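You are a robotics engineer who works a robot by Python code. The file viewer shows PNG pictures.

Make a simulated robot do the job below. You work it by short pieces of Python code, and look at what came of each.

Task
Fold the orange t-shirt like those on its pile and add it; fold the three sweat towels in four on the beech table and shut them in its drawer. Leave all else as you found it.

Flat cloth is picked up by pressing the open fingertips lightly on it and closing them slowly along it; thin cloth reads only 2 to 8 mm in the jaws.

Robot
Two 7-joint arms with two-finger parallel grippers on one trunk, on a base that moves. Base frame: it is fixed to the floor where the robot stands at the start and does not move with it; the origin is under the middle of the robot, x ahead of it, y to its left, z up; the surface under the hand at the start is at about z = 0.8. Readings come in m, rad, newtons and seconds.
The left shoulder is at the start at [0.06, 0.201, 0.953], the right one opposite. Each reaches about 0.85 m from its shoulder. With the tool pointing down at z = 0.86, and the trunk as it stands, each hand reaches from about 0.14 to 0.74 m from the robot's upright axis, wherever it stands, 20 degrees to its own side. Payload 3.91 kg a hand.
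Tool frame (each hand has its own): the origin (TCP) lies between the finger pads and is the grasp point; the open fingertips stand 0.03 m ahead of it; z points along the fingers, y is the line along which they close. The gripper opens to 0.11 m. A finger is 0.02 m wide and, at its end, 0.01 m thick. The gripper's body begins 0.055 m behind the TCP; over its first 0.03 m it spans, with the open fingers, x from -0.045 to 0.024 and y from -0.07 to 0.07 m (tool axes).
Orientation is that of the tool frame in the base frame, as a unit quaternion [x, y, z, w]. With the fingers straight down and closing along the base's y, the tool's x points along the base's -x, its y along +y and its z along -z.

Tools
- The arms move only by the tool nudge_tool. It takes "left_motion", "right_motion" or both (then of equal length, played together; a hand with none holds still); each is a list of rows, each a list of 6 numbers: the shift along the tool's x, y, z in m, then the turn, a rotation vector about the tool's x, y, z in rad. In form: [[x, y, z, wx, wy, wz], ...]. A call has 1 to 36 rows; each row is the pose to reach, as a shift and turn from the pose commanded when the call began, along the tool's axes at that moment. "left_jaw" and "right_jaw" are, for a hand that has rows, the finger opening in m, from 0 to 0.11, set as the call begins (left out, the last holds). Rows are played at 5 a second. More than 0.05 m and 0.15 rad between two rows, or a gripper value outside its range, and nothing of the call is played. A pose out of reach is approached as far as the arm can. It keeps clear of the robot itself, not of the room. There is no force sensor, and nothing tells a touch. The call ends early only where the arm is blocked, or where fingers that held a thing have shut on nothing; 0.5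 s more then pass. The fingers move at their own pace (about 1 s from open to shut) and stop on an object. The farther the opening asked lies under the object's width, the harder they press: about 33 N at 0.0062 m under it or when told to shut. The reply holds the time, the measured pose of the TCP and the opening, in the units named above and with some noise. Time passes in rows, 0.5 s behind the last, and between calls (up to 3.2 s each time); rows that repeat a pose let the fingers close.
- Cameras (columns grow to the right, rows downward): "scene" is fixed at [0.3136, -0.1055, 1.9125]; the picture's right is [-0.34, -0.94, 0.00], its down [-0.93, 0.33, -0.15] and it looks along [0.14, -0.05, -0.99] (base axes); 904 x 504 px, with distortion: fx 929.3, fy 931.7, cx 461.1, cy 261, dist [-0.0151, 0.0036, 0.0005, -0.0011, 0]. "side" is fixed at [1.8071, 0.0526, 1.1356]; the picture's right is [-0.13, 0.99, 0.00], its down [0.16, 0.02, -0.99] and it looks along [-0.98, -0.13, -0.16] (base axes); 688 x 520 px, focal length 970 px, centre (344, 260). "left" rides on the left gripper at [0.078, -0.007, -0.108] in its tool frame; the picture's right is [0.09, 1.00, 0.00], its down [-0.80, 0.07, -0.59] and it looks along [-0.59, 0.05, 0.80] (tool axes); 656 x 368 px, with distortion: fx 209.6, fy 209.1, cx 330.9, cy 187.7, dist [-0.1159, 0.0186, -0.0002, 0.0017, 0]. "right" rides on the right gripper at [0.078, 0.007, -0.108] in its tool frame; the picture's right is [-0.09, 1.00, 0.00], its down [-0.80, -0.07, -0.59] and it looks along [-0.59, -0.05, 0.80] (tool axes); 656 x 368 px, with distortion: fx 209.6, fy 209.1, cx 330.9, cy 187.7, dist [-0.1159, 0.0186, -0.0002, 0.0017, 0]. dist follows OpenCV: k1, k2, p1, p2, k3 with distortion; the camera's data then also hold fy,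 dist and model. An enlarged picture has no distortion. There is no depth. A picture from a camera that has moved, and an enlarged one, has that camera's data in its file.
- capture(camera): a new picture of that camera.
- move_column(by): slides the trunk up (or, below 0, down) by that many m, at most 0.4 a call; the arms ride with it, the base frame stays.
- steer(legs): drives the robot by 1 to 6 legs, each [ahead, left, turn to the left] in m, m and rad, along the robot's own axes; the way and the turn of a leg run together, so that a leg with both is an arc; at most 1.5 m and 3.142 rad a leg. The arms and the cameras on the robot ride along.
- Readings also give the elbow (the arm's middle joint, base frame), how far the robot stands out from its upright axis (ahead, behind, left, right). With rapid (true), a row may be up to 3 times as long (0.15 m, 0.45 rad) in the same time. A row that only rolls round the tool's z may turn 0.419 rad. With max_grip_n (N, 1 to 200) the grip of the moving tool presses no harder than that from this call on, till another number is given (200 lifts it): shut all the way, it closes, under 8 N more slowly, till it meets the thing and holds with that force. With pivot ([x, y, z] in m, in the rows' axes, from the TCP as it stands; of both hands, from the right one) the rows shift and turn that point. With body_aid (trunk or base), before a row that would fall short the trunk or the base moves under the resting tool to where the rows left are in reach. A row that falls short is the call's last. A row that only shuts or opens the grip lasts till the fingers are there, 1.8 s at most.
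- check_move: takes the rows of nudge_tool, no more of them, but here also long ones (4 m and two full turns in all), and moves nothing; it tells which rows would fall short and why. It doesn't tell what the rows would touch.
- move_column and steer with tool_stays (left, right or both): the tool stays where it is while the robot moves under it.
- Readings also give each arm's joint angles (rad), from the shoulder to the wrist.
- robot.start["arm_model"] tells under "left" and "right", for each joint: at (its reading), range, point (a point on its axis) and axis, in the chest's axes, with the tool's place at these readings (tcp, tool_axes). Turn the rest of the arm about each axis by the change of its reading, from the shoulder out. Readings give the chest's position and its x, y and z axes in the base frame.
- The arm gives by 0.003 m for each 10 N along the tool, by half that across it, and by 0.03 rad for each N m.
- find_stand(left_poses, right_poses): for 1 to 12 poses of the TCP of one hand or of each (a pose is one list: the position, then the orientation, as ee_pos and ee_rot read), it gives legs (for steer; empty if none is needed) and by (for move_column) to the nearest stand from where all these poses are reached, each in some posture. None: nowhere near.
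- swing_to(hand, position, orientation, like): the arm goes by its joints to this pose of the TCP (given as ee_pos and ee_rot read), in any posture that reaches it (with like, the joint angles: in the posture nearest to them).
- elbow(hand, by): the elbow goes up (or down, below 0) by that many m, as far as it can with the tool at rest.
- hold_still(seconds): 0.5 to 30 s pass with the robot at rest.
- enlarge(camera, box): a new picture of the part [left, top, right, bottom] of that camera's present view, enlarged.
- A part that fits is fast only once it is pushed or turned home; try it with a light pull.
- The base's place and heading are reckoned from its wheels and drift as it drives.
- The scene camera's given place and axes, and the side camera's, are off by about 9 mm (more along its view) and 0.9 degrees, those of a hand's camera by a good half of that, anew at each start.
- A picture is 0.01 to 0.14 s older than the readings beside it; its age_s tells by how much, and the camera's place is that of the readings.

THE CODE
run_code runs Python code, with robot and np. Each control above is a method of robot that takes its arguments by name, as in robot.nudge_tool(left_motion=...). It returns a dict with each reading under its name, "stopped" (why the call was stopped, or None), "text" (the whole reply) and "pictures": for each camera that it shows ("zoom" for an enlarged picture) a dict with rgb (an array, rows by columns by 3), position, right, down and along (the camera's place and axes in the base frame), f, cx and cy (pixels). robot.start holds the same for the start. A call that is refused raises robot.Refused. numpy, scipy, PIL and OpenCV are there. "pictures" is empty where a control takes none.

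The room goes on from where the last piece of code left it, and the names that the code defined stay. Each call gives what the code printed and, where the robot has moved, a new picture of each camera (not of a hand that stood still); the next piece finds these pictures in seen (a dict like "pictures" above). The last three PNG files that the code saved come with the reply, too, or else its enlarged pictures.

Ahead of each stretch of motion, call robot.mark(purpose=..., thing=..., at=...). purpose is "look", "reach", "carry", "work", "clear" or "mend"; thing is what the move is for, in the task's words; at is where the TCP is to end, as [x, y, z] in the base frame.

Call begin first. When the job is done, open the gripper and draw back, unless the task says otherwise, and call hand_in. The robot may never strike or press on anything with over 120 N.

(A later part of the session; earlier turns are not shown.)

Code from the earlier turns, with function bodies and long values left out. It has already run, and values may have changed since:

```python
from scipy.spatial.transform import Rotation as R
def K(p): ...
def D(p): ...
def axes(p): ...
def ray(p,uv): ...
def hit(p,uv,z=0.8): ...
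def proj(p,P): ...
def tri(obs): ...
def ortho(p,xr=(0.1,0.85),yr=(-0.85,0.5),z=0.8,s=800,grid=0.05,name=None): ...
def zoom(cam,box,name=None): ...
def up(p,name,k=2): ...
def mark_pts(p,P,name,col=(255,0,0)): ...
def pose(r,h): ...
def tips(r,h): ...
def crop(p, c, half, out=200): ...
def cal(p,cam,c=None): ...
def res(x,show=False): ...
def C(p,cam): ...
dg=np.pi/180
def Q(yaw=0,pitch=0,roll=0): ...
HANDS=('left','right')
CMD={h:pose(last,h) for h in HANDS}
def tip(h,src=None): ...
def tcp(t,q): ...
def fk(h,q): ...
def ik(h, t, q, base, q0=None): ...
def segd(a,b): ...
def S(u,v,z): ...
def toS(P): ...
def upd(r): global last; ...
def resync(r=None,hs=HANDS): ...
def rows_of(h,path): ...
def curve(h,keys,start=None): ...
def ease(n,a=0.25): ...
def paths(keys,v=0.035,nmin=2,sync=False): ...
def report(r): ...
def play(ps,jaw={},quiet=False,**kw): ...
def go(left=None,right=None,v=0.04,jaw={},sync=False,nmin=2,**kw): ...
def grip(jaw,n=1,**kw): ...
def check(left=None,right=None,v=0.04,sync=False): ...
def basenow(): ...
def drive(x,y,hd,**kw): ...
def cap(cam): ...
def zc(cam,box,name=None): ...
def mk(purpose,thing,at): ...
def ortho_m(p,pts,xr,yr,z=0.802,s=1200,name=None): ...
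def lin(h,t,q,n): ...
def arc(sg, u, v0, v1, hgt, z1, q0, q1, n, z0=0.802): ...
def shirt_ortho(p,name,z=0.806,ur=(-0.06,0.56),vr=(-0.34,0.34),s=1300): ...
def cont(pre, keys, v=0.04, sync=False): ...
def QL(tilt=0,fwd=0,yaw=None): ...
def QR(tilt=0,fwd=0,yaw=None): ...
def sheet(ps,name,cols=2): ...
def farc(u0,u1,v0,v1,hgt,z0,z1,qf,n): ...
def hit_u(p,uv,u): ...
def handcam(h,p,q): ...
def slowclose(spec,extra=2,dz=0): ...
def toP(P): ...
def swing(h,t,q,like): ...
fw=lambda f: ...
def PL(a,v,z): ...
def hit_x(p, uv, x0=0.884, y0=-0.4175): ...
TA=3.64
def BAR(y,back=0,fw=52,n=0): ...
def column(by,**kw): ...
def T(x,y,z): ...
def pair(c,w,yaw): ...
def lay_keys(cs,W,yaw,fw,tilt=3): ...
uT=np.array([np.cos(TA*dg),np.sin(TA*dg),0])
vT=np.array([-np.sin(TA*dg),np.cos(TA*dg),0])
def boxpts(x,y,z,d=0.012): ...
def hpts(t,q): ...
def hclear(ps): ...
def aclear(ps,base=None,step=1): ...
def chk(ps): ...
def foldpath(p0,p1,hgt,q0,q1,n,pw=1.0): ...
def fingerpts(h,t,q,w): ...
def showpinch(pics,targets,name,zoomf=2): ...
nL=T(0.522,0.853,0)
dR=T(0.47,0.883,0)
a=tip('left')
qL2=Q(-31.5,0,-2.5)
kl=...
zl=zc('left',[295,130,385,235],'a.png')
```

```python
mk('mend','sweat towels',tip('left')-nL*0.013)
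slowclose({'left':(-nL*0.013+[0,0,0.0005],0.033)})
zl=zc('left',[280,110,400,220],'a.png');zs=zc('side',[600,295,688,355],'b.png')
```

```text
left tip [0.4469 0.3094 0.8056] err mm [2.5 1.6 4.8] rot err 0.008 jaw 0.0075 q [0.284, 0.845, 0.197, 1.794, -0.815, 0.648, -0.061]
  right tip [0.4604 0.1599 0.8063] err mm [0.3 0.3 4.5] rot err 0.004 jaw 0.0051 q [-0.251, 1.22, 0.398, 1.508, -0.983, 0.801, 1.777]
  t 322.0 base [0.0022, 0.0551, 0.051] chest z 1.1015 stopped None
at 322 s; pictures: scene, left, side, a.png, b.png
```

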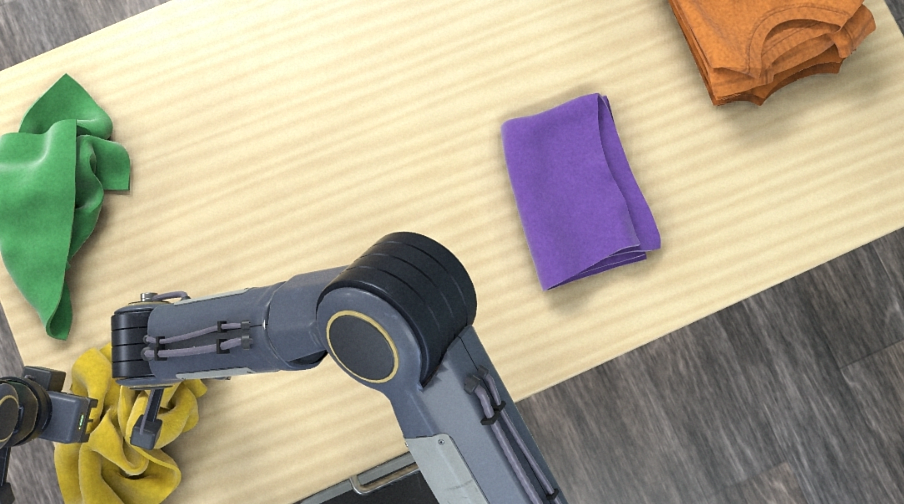

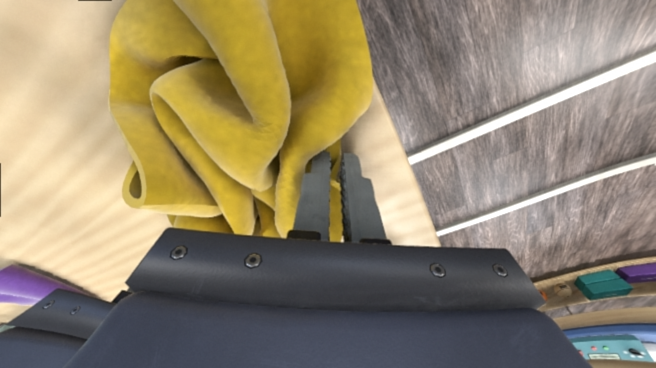

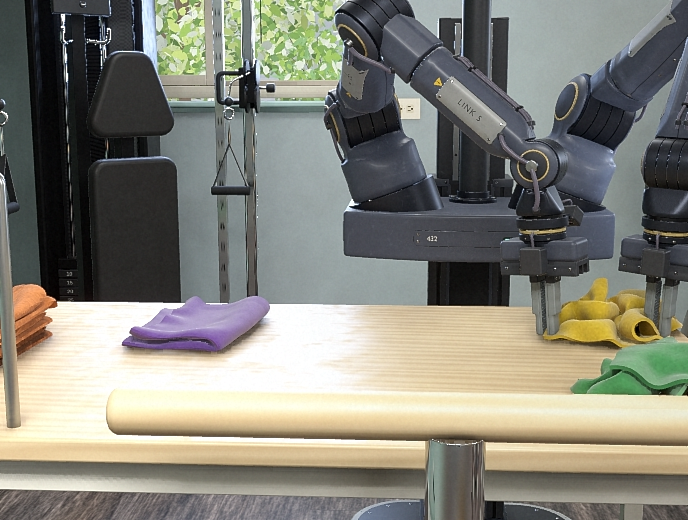

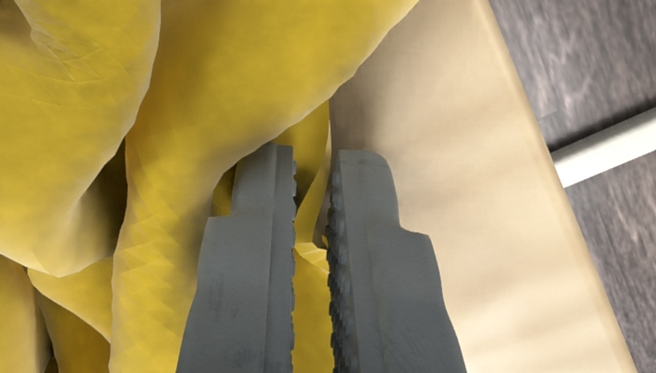

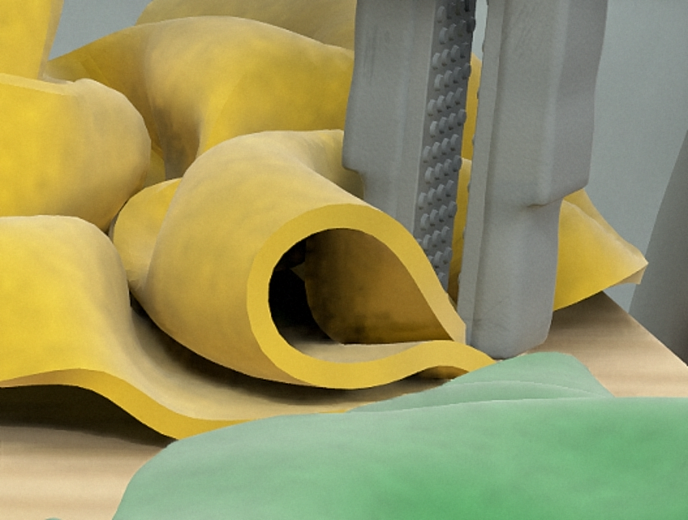

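```python
mk('carry','sweat towels',T(0.44,0.19,1.14))
r=play({h:[(tip(h)+[0,0,0.002],CMD[h][1])] for h in HANDS},{'left':0,'right':0},max_grip_n=30)
kl=[(T(0.443,0.305,0.88),Q(-45,2,0)),(T(0.44,0.25,1.03),Q(-70,6,3)),(T(0.44,0.19,1.14),QL(10,5,TA))]
kr=[(T(0.46,0.13,0.88),Q(-15,0,8)),(T(0.458,-0.01,1.03),Q(10,3,18)),(T(0.46,-0.13,1.14),Q(25,5,25))]
A=paths({'left':kl,'right':kr},0.032,2,True);print(hclear(A))
if min(r['left_grip_width'],r['right_grip_width'])>0.002: play(A)
```

```text
left tip [0.4467 0.3091 0.8059] err mm [2.3 1.3 3.1] rot err 0.008 jaw 0.0075 q [0.283, 0.841, 0.197, 1.798, -0.815, 0.648, -0.061]
  right tip [0.4606 0.1603 0.8068] err mm [0.3 0.7 3. ] rot err 0.007 jaw 0.0037 q [-0.257, 1.215, 0.393, 1.517, -0.99, 0.791, 1.789]
  t 322.8 base [0.0022, 0.0552, 0.051] chest z 1.1014 stopped None
[0.021 0.025 0.03  0.038 0.051 0.066 0.083 0.101 0.119 0.137 0.152 0.167 0.182 0.197 0.209 0.22  0.228 0.234 0.238]
  left tip [0.4403 0.1901 1.1403] err mm [0.2 0.1 0.3] rot err 0.002 jaw 0.0026 q [0.222, 0.335, 0.763, 1.604, -0.442, 1.321, -0.941]
  right tip [ 0.4593 -0.1274  1.1406] err mm [-0.7  2.7  0.6] rot err 0.006 jaw 0.0037 q [0.838, 0.524, 1.225, 1.45, -0.384, 1.552, -0.016]
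  t 327.8 base [0.0022, 0.0551, 0.051] chest z 1.1023 stopped None
at 328 s; pictures: scene, right, left, side
```

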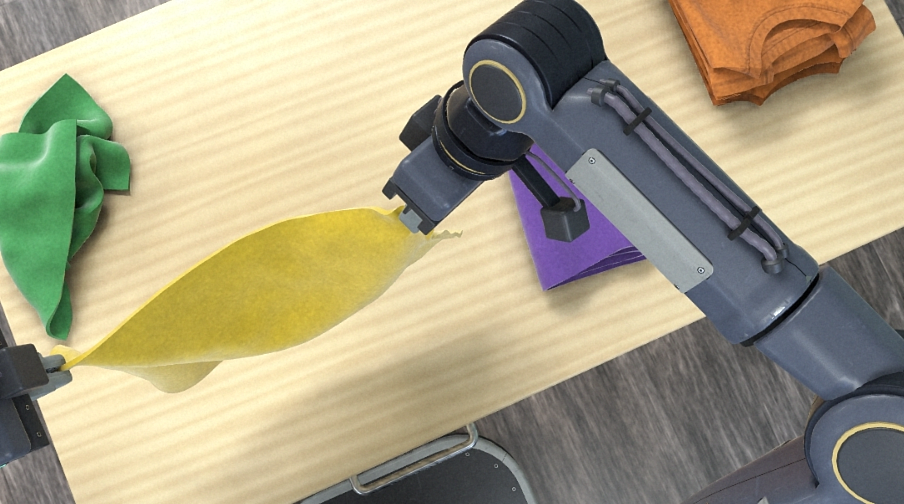

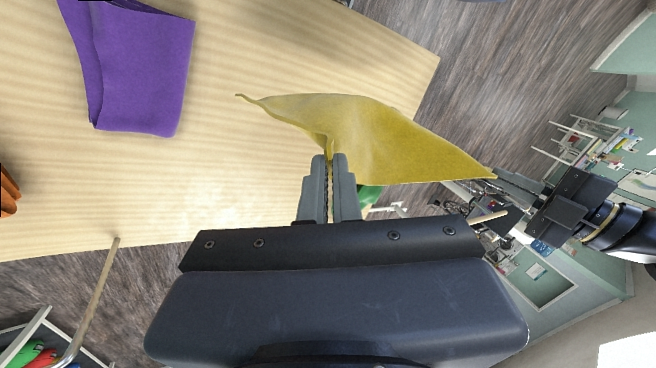

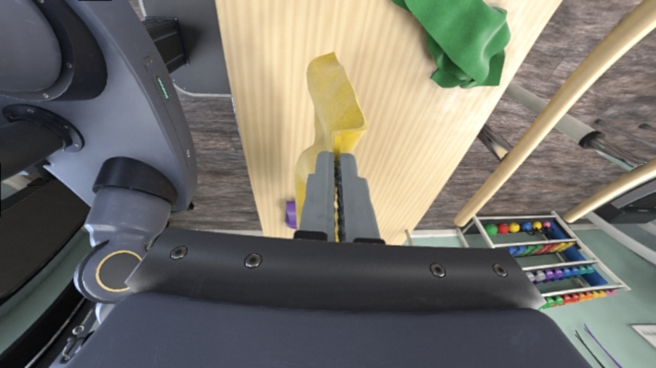

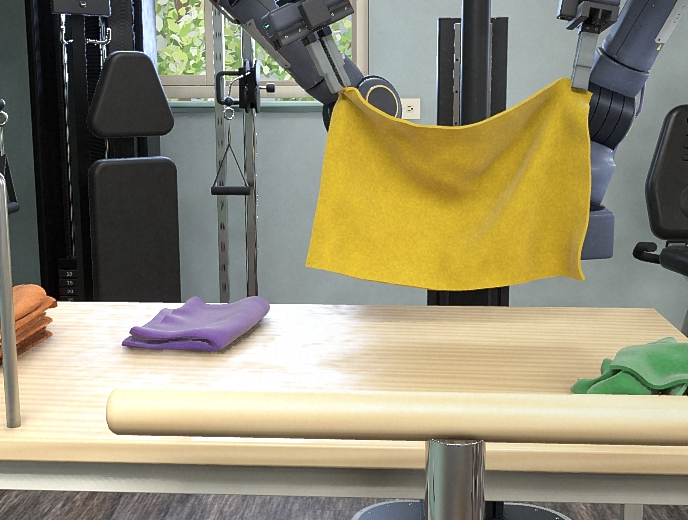

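```python
z1=zc('side',[540,55,620,125],'a.png');z2=zc('side',[300,55,380,125],'b.png');z3=zc('left',[280,40,400,180],'c.png')
sd=cap('side');sc=cap('scene');Rr=cap('right');L=cap('left')
def onx(p,uv,x):
    d=ray(p,[uv])[0];o=np.array(p['position']);return o+d*(x-o[0])/d[0]
print('right bottom',tri([(sd,(306,266)),(sc,(462,233))]),tri([(sd,(306,266)),(Rr,(235,95))]))
print('left bottom',tri([(sd,(584,279)),(L,(334,52))]))
print('top mid',tri([(sd,(450,126)),(sc,(246,236))]))
print('bottom mid',onx(sd,(450,290),0.41))
print(onx(sd,(343,88),0.46),onx(sd,(580,90),0.44))
```

```text
right bottom (array([ 0.4767, -0.1749,  0.8967]), [array([0.5, 0.1]), array([ 0.6, -0.3])]) (array([ 0.4756, -0.1765,  0.8965]), [array([-0.5,  0.1]), array([0.4, 0. ])])
left bottom (array([0.4589, 0.2077, 0.8832]), [array([-0.3,  0. ]), array([ 0.1, -0.2])])
top mid (array([0.507 , 0.0216, 1.0926]), [array([-1. ,  0.2]), array([-1.4,  0.5])])
bottom mid [0.41   0.0245 0.8535]
[ 0.46   -0.1248  1.1426] [0.44   0.1952 1.1389]
at 331 s; pictures: a.png, b.png, c.png
```

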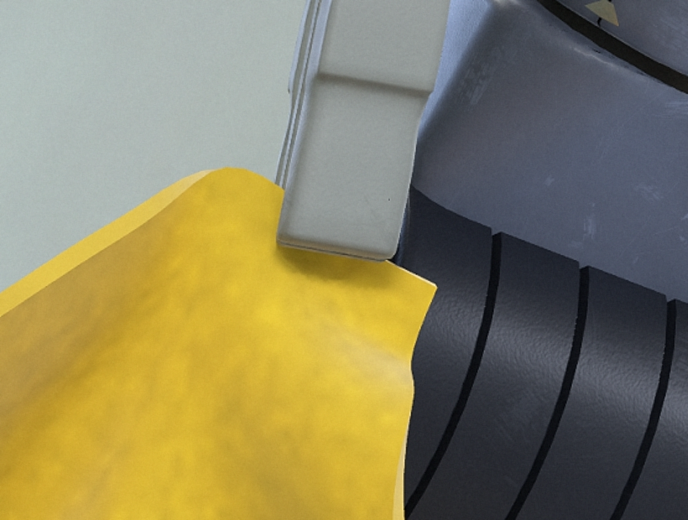

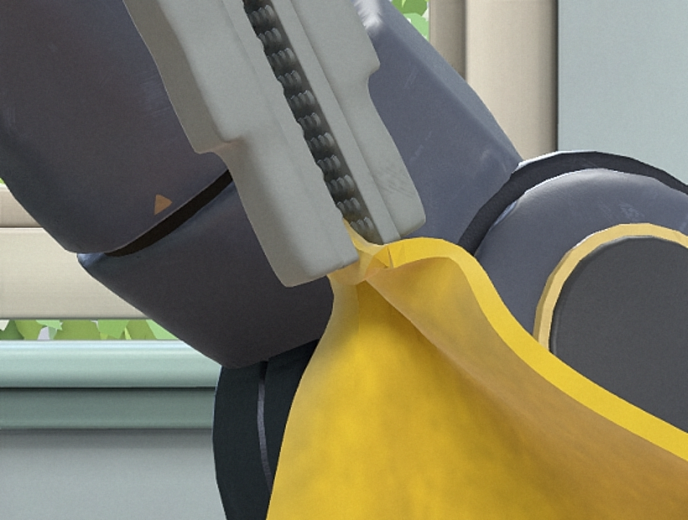

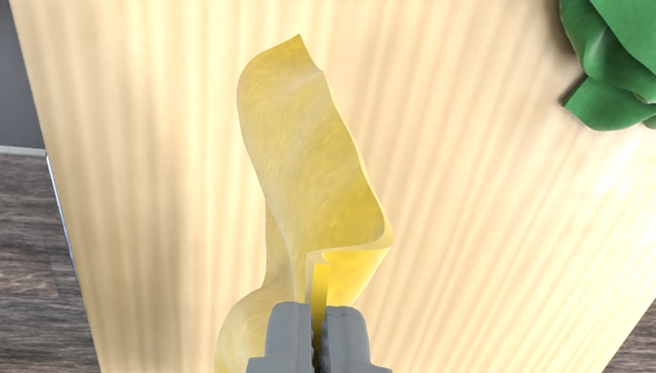

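```python
cY=T(0.49,-0.015,1.09)
l,r_=pair(cY,0.364,TA)
mk('carry','sweat towels',l)
go(left=[(l,QL(12,3,TA))],right=[(r_,Q(25,3,28))],v=0.022,sync=True)
sd=cap('side');sc=cap('scene');Rr=cap('right');L=cap('left')
```

```text
left tip [0.4782 0.1683 1.09  ] err mm [-0.3  1.8 -0. ] rot err 0.002 jaw 0.0026 q [0.171, 0.517, 0.714, 1.548, -0.508, 1.244, -0.911]
  right tip [ 0.5009 -0.1949  1.0899] err mm [-0.7  2.   0. ] rot err 0.008 jaw 0.0037 q [0.841, 0.709, 1.136, 1.26, -0.492, 1.648, -0.171]
  t 333.0 base [0.0022, 0.0551, 0.051] chest z 1.1011 stopped None
at 333 s; pictures: scene, right, left, side
```

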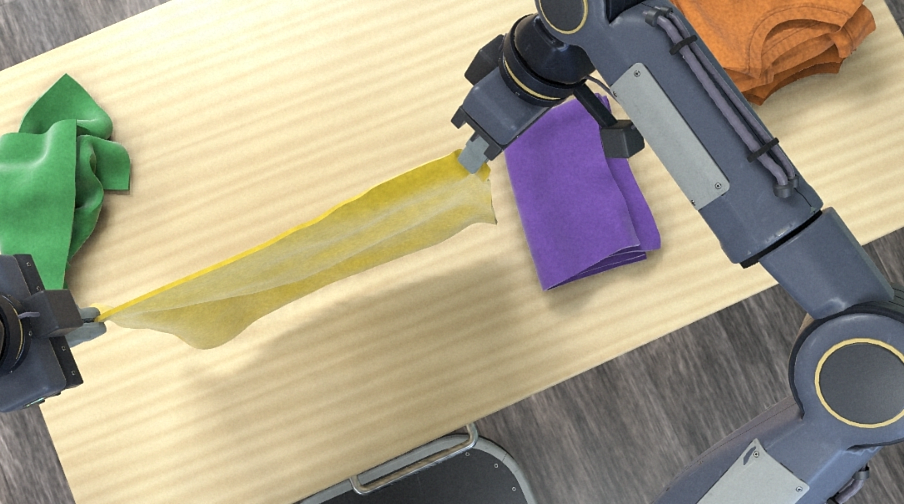

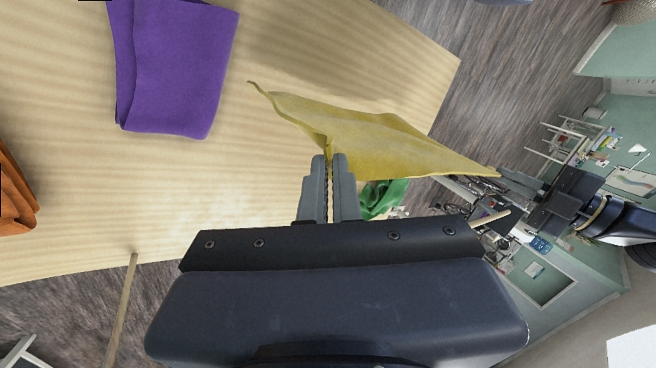

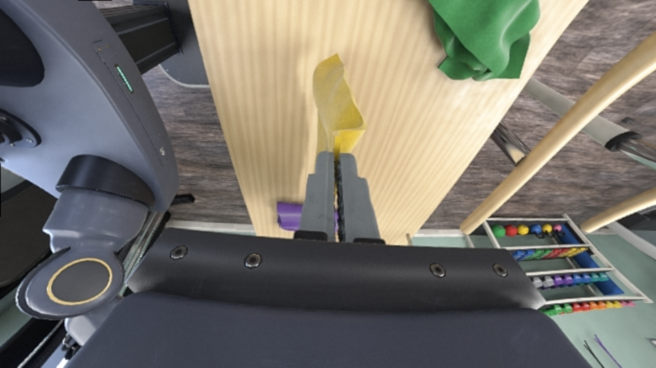

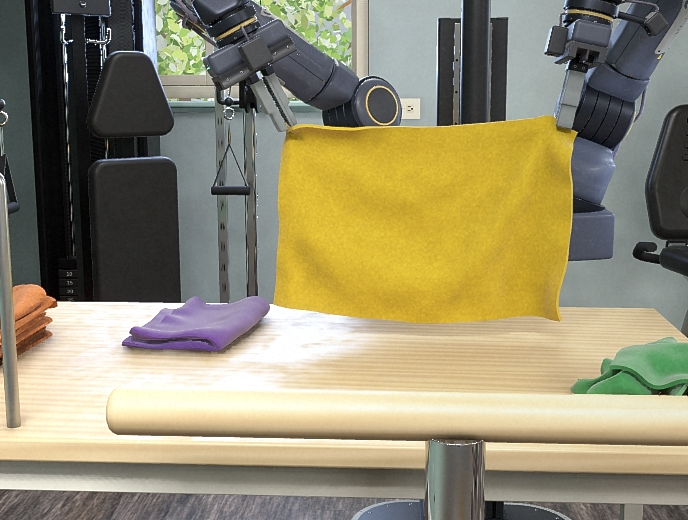

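```python
print('right bottom',tri([(sd,(274,305)),(sc,(496,223)),(Rr,(247,81))]))
print('left bottom',tri([(sd,(561,321)),(L,(336,53))]))
print('left bulge',tri([(sd,(535,317)),(sc,(205,349))]))
print('mid',tri([(sd,(420,322)),(sc,(345,276))]))
print(onx(sd,(576,131),0.478),onx(sd,(288,128),0.50),onx(sd,(430,125),0.49))
z1=zc('side',[530,100,610,170],'a.png');z2=zc('side',[250,100,330,170],'b.png');z3=zc('left',[280,40,400,180],'c.png')
```

```text
right bottom (array([ 0.4817, -0.2209,  0.8405]), [array([0.2, 0.3]), array([1.8, 1. ]), array([0.7, 1.3])])
left bottom (array([0.4917, 0.1752, 0.831 ]), [array([-0.6, -0.1]), array([ 0.1, -0.5])])
left bulge (array([0.4611, 0.1453, 0.8288]), [array([ 1.4, -0.2]), array([ 1.7, -0.4])])
mid (array([ 0.487 , -0.0234,  0.8224]), [array([-6.3,  0.4]), array([-6.9,  2.9])])
[0.478  0.1879 1.0854] [ 0.5    -0.1945  1.0896] [ 0.49   -0.0041  1.0935]
at 335 s; pictures: a.png, b.png, c.png
```

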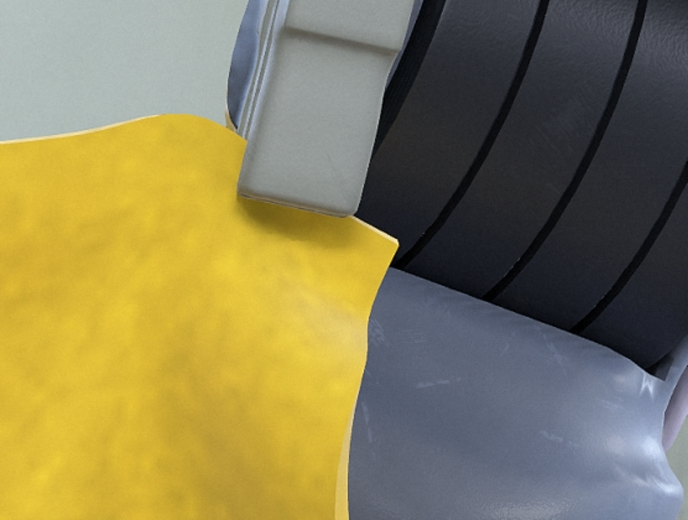

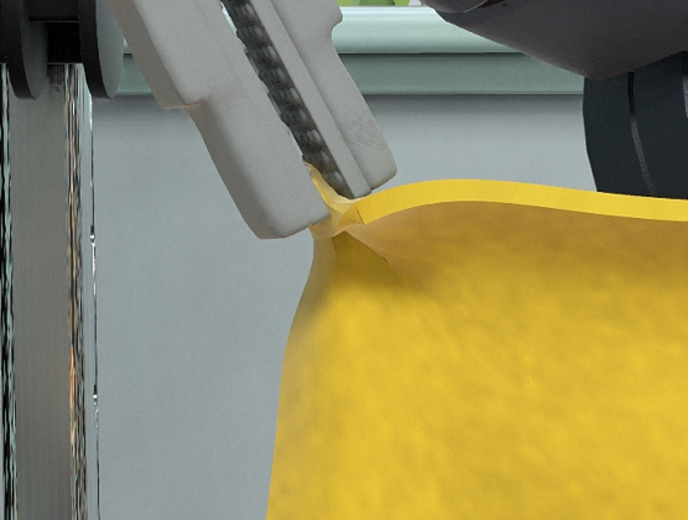

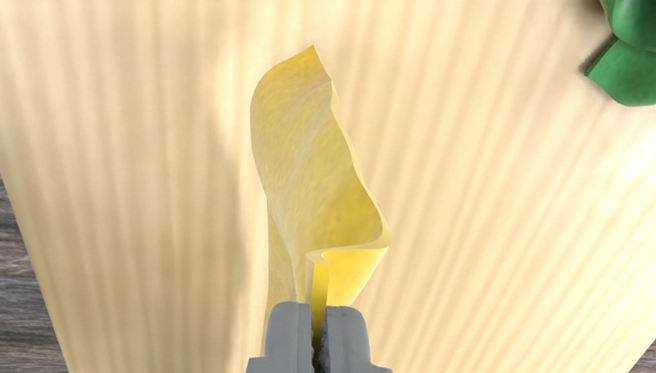

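```python
def ykeys(cs,fw,W=0.364,tl=12,rr=28):
    kl=[];kr=[]
    for c,f in zip(cs,fw):
        l,r_=pair(c,W,TA);kl.append((l,QL(tl,f,TA)));kr.append((r_,R.from_rotvec(-vT*(f-3)*dg)*Q(25,3,rr)))
    return kl,kr
cs=[cY-uT*0.016+[0,0,-0.038],cY-uT*0.068+[0,0,-0.088],cY-uT*0.132+[0,0,-0.147]]
kl,kr=ykeys(cs,[3,3,0])
mk('work','sweat towels',kl[-1][0])
go(left=kl,right=kr,v=0.022,sync=True)
sd=cap('side');sc=cap('scene');Rr=cap('right');L=cap('left')
```

```text
left tip [0.3469 0.16   0.9432] err mm [0.1 1.9 0.2] rot err 0.007 jaw 0.0026 q [0.239, 0.489, 0.634, 2.176, -0.653, 0.716, -0.686]
  right tip [ 0.3688 -0.2035  0.943 ] err mm [-1.1  1.7  0.1] rot err 0.006 jaw 0.0037 q [1.258, 0.677, 1.129, 1.888, -0.553, 1.21, -0.25]
  t 337.7 base [0.0022, 0.0552, 0.051] chest z 1.1015 stopped None
at 338 s; pictures: scene, right, left, side
```

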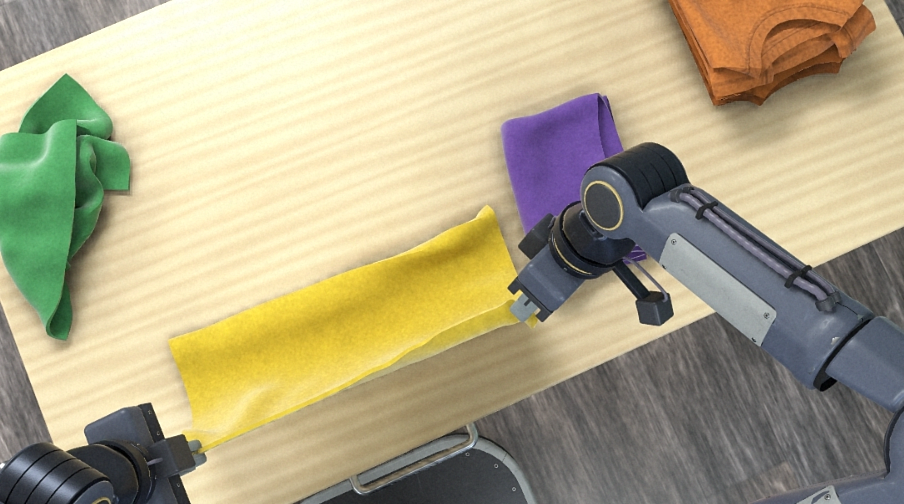

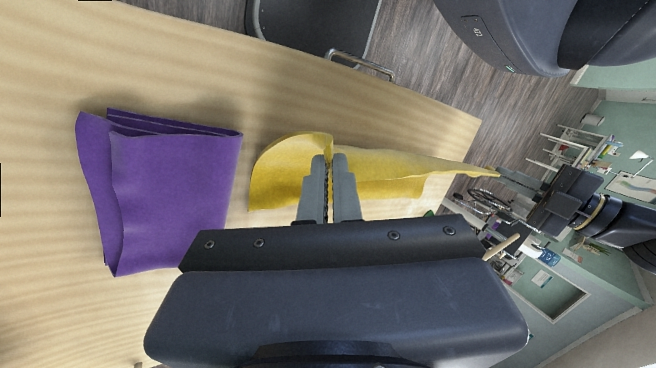

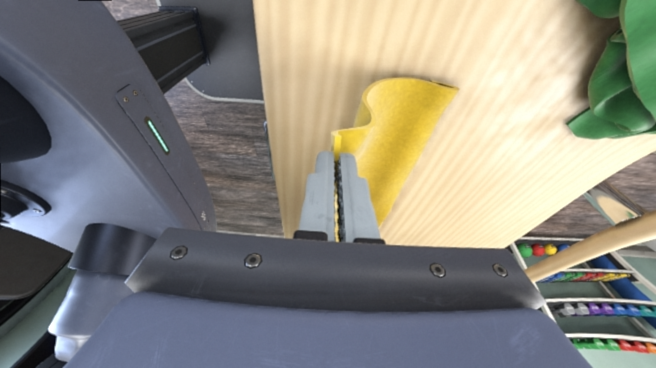

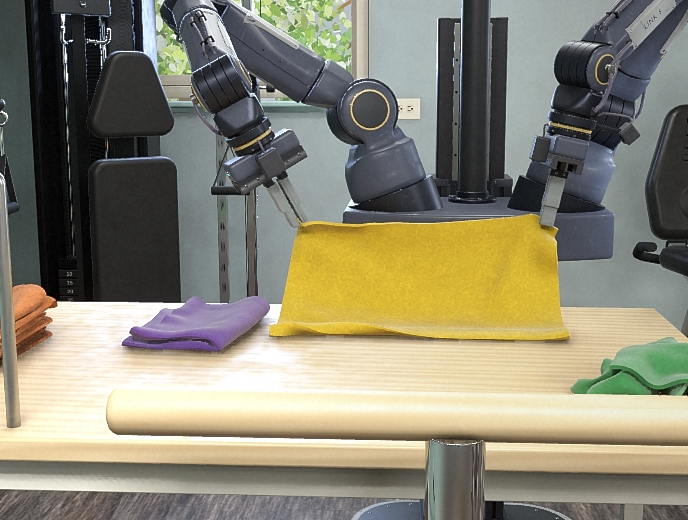

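```python
z1=zc('side',[260,295,420,365],'a.png');z2=zc('scene',[380,180,540,290],'b.png');z3=zc('right',[230,120,400,230],'c.png')
```

```text
at 338 s; pictures: a.png, b.png, c.png
```

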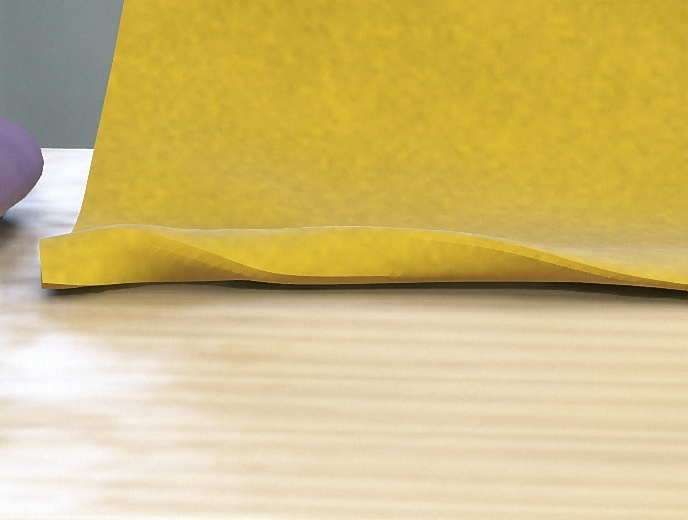

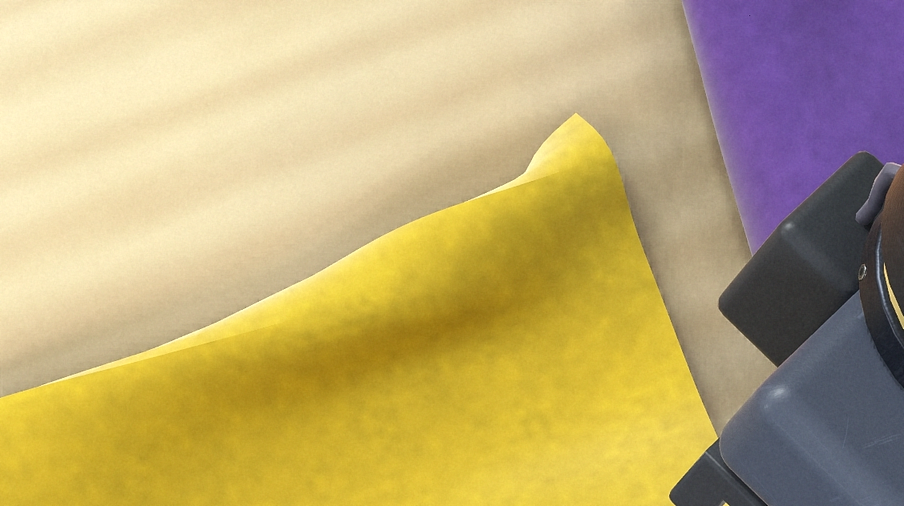

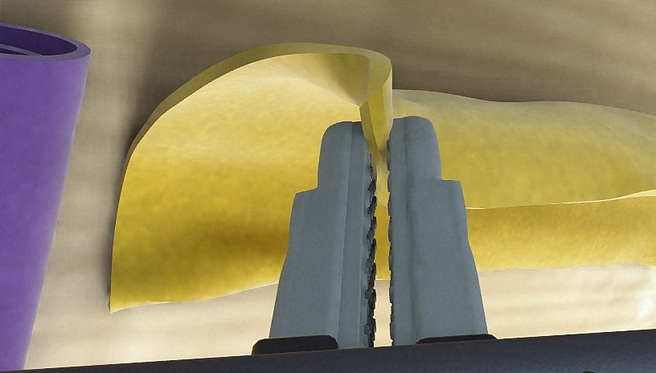

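```python
bl=hit(sc,[(169,340)],0.806)[0];br=hit(sc,[(487,205)],0.808)[0]
print('scene',bl,br,'hands',hit(L,[(459,89)],0.806),hit(z3,[(112,311)],0.808),hit(sc,[(250,305),(330,273),(410,247)],0.81))
c1=(tip('left')+tip('right'))/2;print(c1)
cE=T(0.478,-0.026,0.817)
cs=[c1+(cE-c1)*[0.22,0.22,0]+[0,0,-0.006],c1+(cE-c1)*[0.52,0.52,0]+[0,0,-0.028],c1+(cE-c1)*[0.8,0.8,0]+[0,0,-0.07],cE]
kl,kr=ykeys(cs,[-4,-10,-18,-24],tl=8,rr=20)
A=paths({'left':kl,'right':kr},0.022,2,True);chk(A);print(kl[-1][0],kr[-1][0])
for h in HANDS: print(h,hpts(*A[h][-1])[:,2].min())
```

```text
scene [0.489  0.1895 0.806 ] [ 0.5131 -0.2201  0.808 ] hands [[0.4925 0.1845 0.806 ]] [[ 0.5075 -0.2231  0.808 ]] [[ 0.4952  0.0859  0.81  ]
 [ 0.499  -0.0155  0.81  ]
 [ 0.4961 -0.1155  0.81  ]]
[ 0.3583 -0.0234  0.943 ]
13 rows every row is in reach
[0.4664 0.1556 0.817 ] [ 0.4896 -0.2076  0.817 ]
left 0.8015110281395207
right 0.7968893889489468
at 338 s; pictures: scene, side
```

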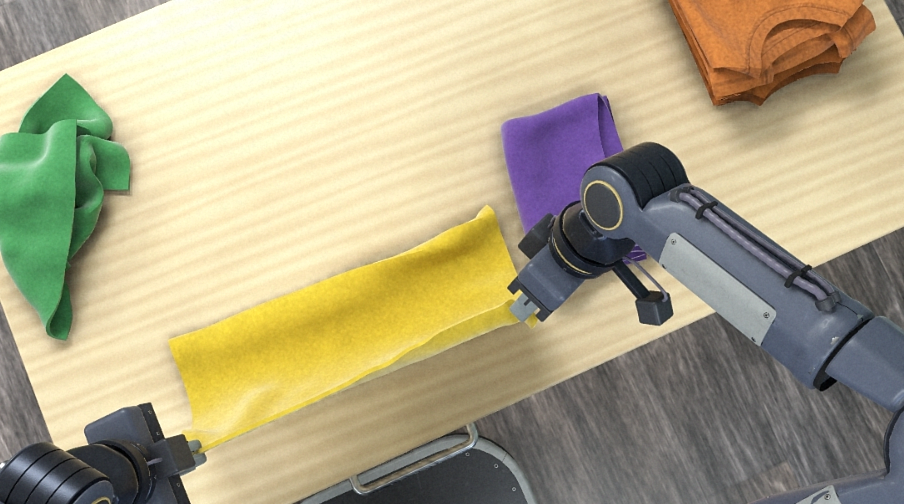

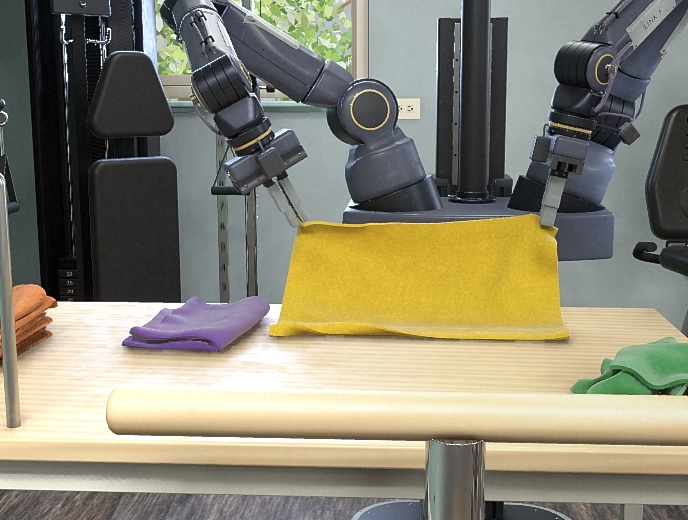

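```python
a=tip('left');b=tip('right');aE=T(0.481,0.160,0.818);bE=T(0.496,-0.206,0.820)
fr=[(0.22,-0.006),(0.52,-0.028),(0.8,-0.07)]
kl2=[(a+(aE-a)*[f,f,0]+[0,0,dz],k[1]) for (f,dz),k in zip(fr,kl)]+[(aE,kl[-1][1])]
kr2=[(b+(bE-b)*[f,f,0]+[0,0,dz],k[1]) for (f,dz),k in zip(fr,kr)]+[(bE,kr[-1][1])]
mk('work','sweat towels',aE)
go(left=kl2,right=kr2,v=0.02,sync=True)
z1=zc('left',[230,60,450,220],'a.png');z2=zc('right',[220,60,440,220],'b.png');sc=cap('scene');ortho(sc,(0.3,0.58),(-0.28,0.25),0.81,1800,0.02,'c.png');
```

```text
left tip [0.4807 0.1612 0.8195] err mm [-0.3  1.3  1.5] rot err 0.003 jaw 0.0026 q [0.148, 1.218, 0.482, 1.248, -0.604, 1.283, -1.038]
  right tip [ 0.4951 -0.2048  0.8203] err mm [-1.   1.2  0.4] rot err 0.004 jaw 0.0037 q [0.668, 1.248, 0.754, 1.044, -0.749, 1.634, -0.176]
  t 341.4 base [0.0022, 0.0552, 0.051] chest z 1.1016 stopped None
at 341 s; pictures: scene, right, left, side, a.png, b.png, c.png
```

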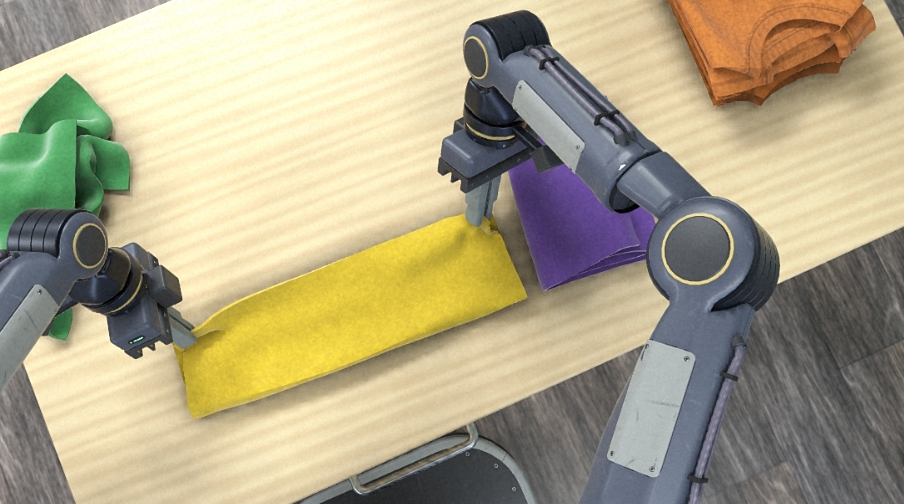

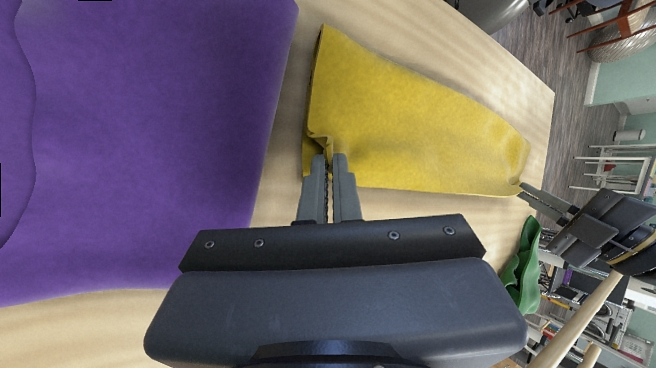

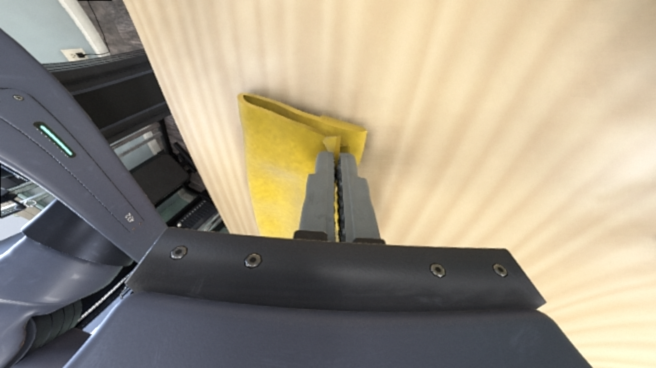

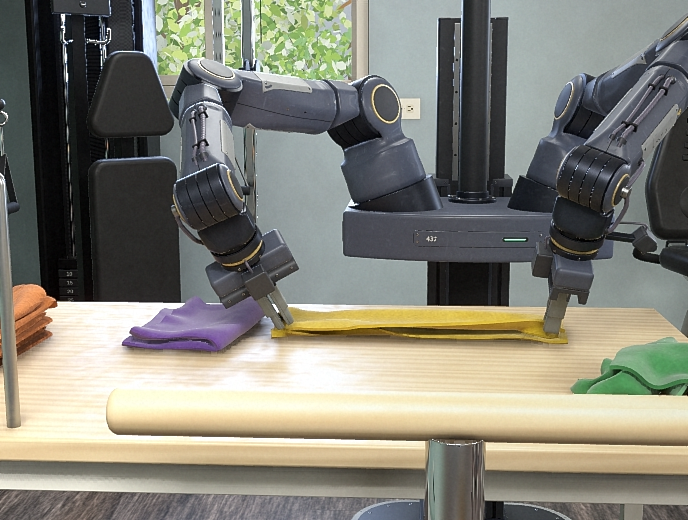

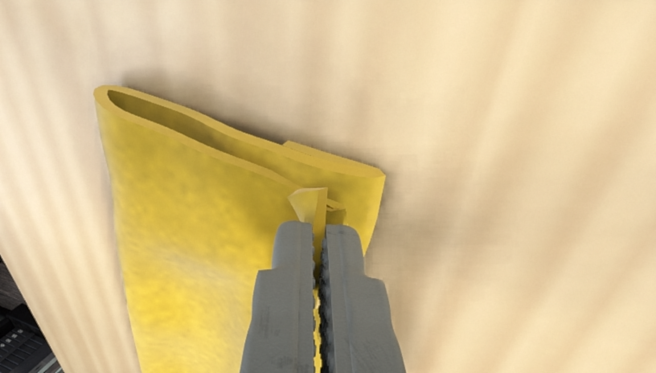

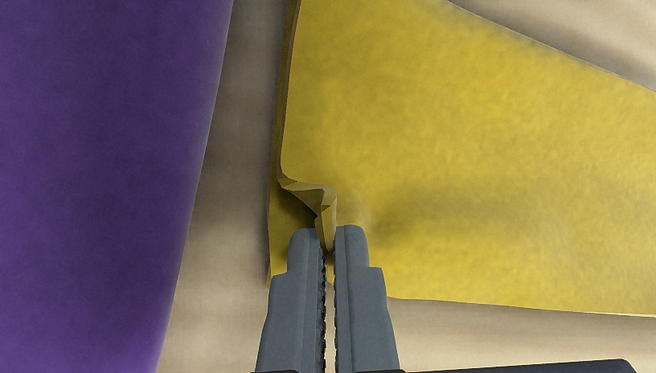

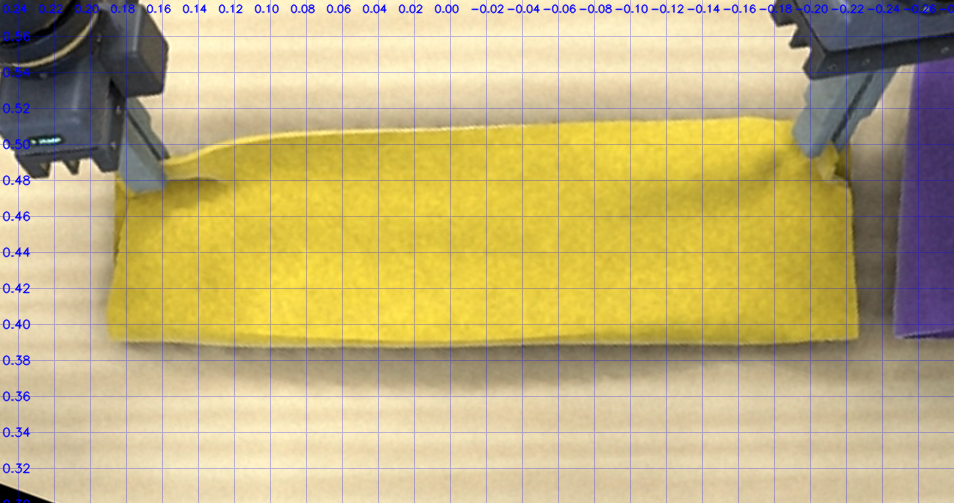

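```python
a=tip('left');b=tip('right')
kl=[(a+[0.002,0,0.003],QL(8,-24,TA)),(a+[0.016,0.003,0.004],QL(6,-18,TA)),(a+[0.032,0.005,0.009],QL(4,-10,TA)),(a+[0.036,0.008,0.05],QL(2,-2,TA+12))]
qb=CMD['right'][1]
kr=[(b+[0.001,-0.001,0.004],qb),(b+[0.008,-0.009,0.005],Q(25,-16,14)),(b+[0.016,-0.017,0.014],Q(25,-10,9)),(b+[0.02,-0.018,0.055],Q(20,-3,4))]
mk('clear','sweat towels',kl[-1][0])
go(left=kl,right=kr,v=0.013,sync=True,jaw={'left':0.03,'right':0.024},max_grip_n=200)
z1=zc('left',[200,40,420,200],'a.png');z2=zc('right',[220,40,440,200],'b.png');sc=cap('scene');ortho(sc,(0.3,0.58),(-0.28,0.25),0.812,1800,0.02,'c.png');
```

```text
left tip [0.5171 0.169  0.8684] err mm [0.1 1.1 0.4] rot err 0.005 jaw 0.0297 q [0.038, 0.967, 0.389, 1.504, -0.77, 0.965, -0.611]
  right tip [ 0.5157 -0.2226  0.8753] err mm [-0.3  1.5  0.3] rot err 0.004 jaw 0.0238 q [0.716, 0.876, 0.764, 1.546, -0.983, 1.164, 0.112]
  t 344.9 base [0.0022, 0.0551, 0.051] chest z 1.1016 stopped None
at 345 s; pictures: scene, right, left, side, a.png, b.png, c.png
```

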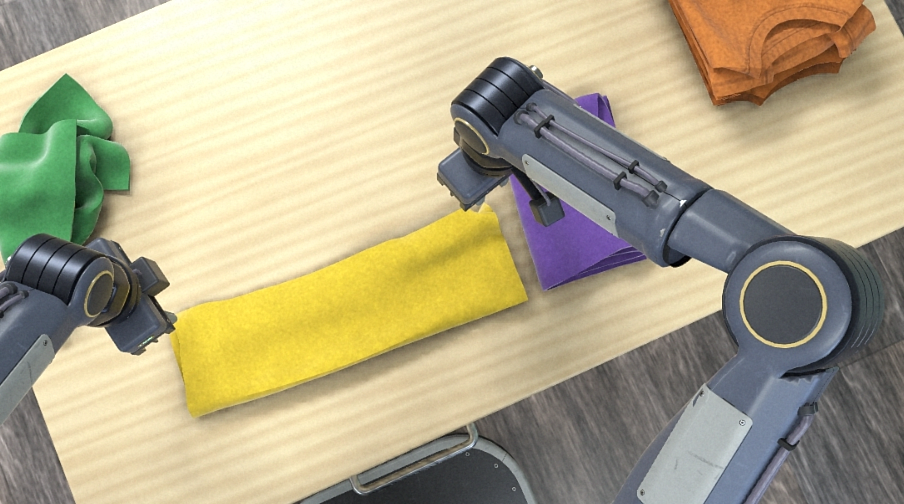

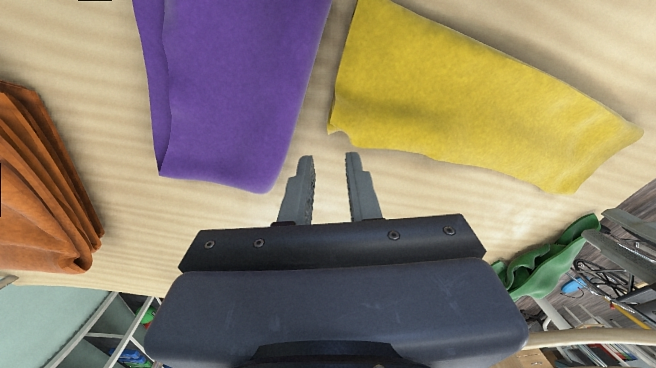

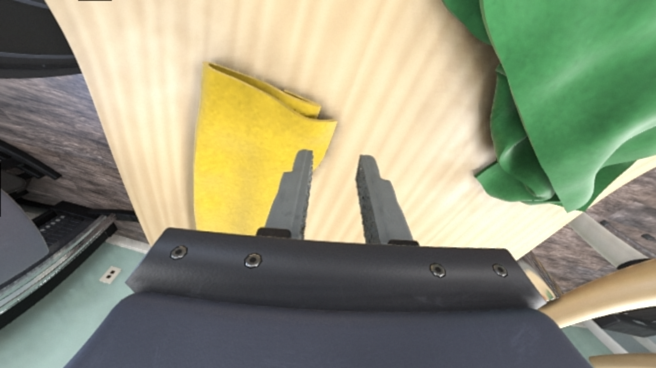

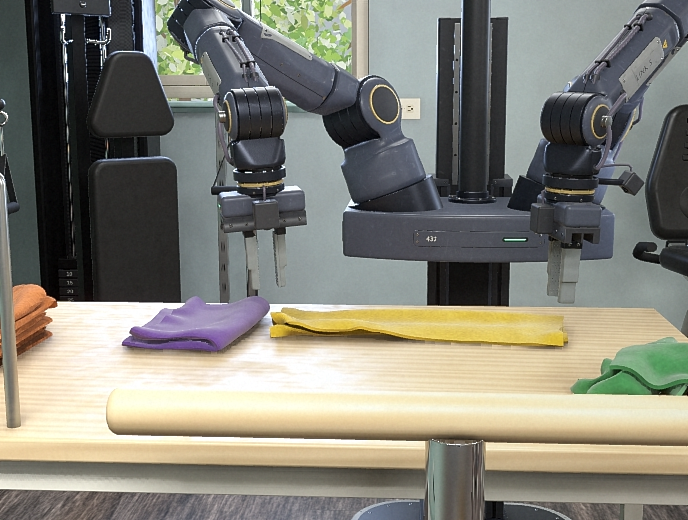

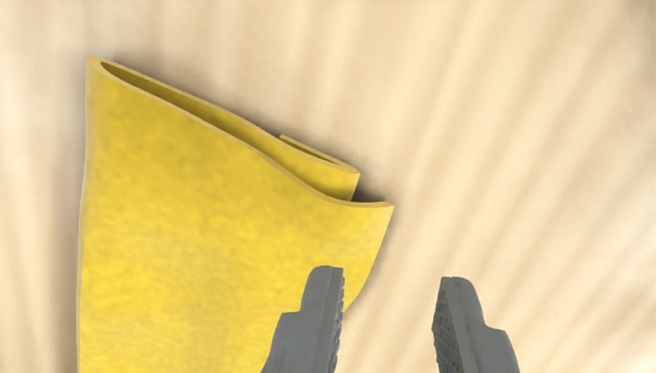

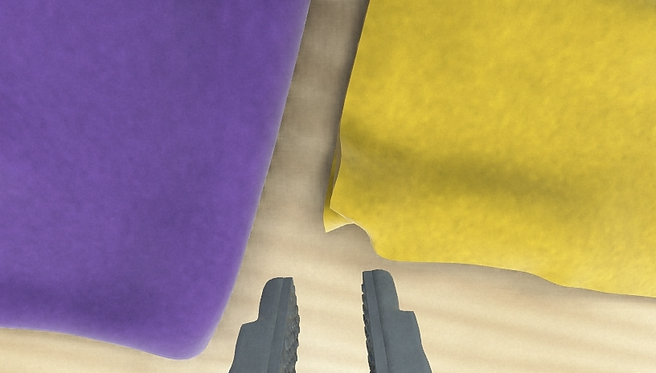

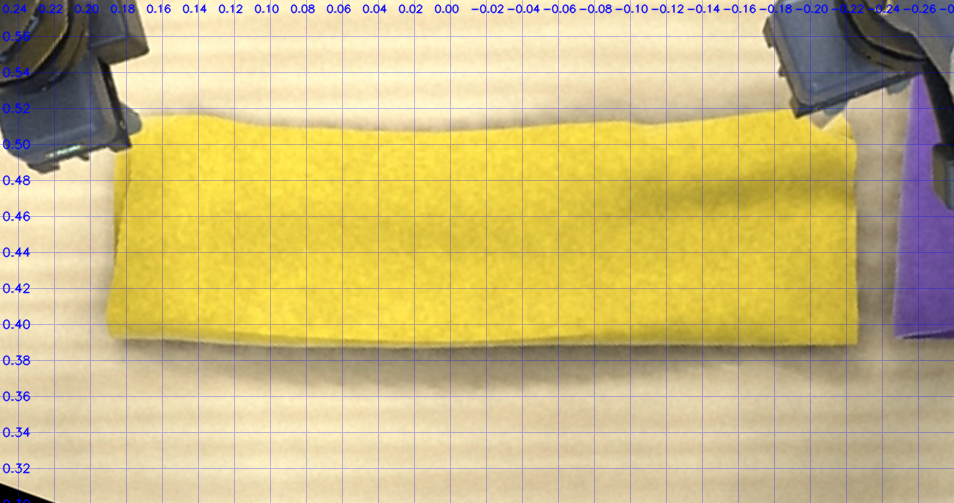

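```python
z1=zc('side',[460,290,580,370],'a.png');z2=zc('side',[360,290,480,370],'b.png');z3=zc('side',[260,290,380,370],'c.png')
```

```text
at 345 s; pictures: a.png, b.png, c.png
```

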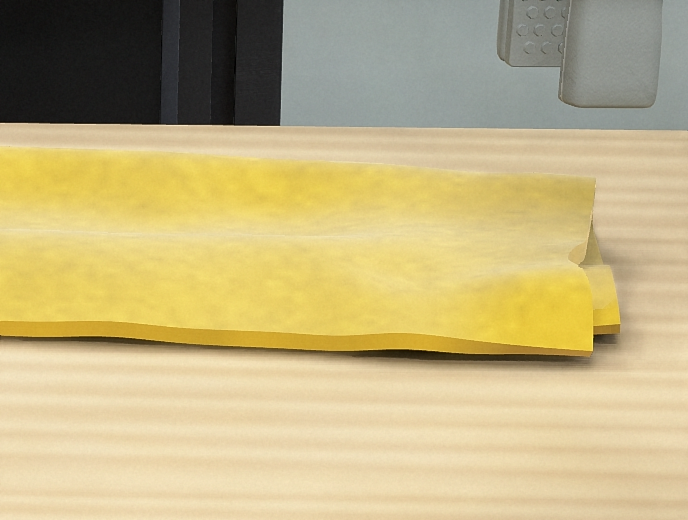

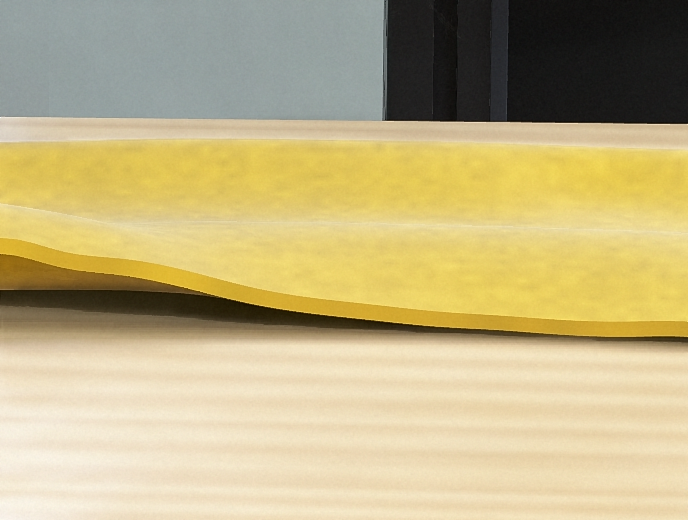

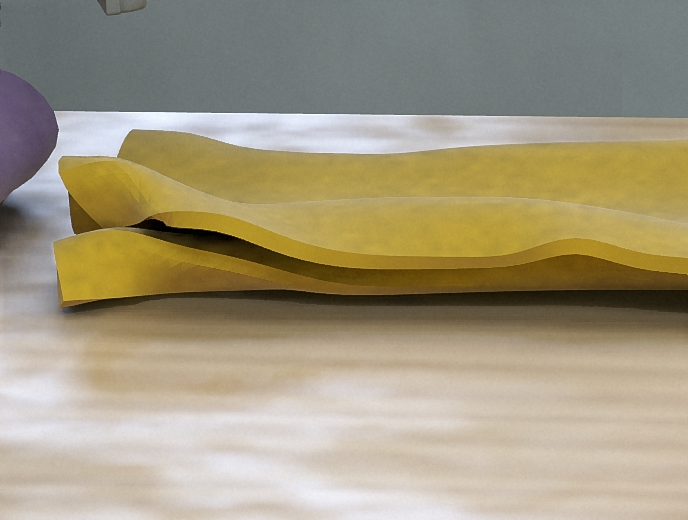

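```python
z1=zc('left',[200,40,420,200]);z2=zc('right',[220,40,440,200]);sd=cap('side');zs3=zc('side',[260,290,380,370]);zs1=zc('side',[460,290,580,370])
print('left top corner',tri([(z1,(394,207)),(zs1,(593,352))]),'tuck fold',tri([(z1,(360,175)),(zs1,(620,328))]),'tuck edge',hit(z1,[(281,136)],0.803))
print('left top edge',hit(z1,[(372,262),(350,305)],0.806))
print('right top corner',tri([(z2,(331,207)),(zs3,(62,160))]),'lower corner',tri([(z2,(326,232)),(zs3,(60,300))]))
for z in(0.815,0.825): print('right top edge',z,hit(z2,[(365,232),(385,260),(420,263),(480,266),(540,277)],z).round(3).tolist())
print([onx(zs3,uv,0.514).round(3).tolist() for uv in[(150,218),(190,218),(240,232),(300,256),(400,262),(500,258)]])
# lower boundary from the scene enlargement taken before the flap was laid
zz=zc('scene',[380,180,540,290],'a.png');print(hit(zz,[(577,113),(530,175),(465,203),(400,228),(300,282)],0.812).round(3).tolist())
```

```text
left top corner (array([0.5164, 0.1766, 0.8029]), [array([ 1.6, -2.7]), array([-5.9, -1.7])]) tuck fold (array([0.4979, 0.1845, 0.8041]), [array([ 1.6, -2.9]), array([-5.9, -1.6])]) tuck edge [[0.463  0.1856 0.803 ]]
left top edge [[0.516  0.148  0.806 ]
 [0.5138 0.1211 0.806 ]]
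right top corner (array([ 0.4944, -0.2243,  0.8325]), [array([2.1, 0.1]), array([-3.9,  0.7])]) lower corner (array([ 0.515 , -0.2203,  0.8027]), [array([0.2, 0. ]), array([-0.7,  0.4])])
right top edge 0.815 [[0.507, -0.204, 0.815], [0.518, -0.19, 0.815], [0.516, -0.172, 0.815], [0.51, -0.14, 0.815], [0.509, -0.106, 0.815]]
right top edge 0.825 [[0.504, -0.206, 0.825], [0.515, -0.193, 0.825], [0.512, -0.175, 0.825], [0.507, -0.146, 0.825], [0.506, -0.113, 0.825]]
[[0.514, -0.198, 0.823], [0.514, -0.188, 0.824], [0.514, -0.176, 0.821], [0.514, -0.161, 0.815], [0.514, -0.137, 0.814], [0.514, -0.113, 0.816]]
[[0.513, -0.22, 0.812], [0.502, -0.203, 0.812], [0.5, -0.184, 0.812], [0.5, -0.166, 0.812], [0.495, -0.137, 0.812]]
at 345 s; pictures: a.png
```

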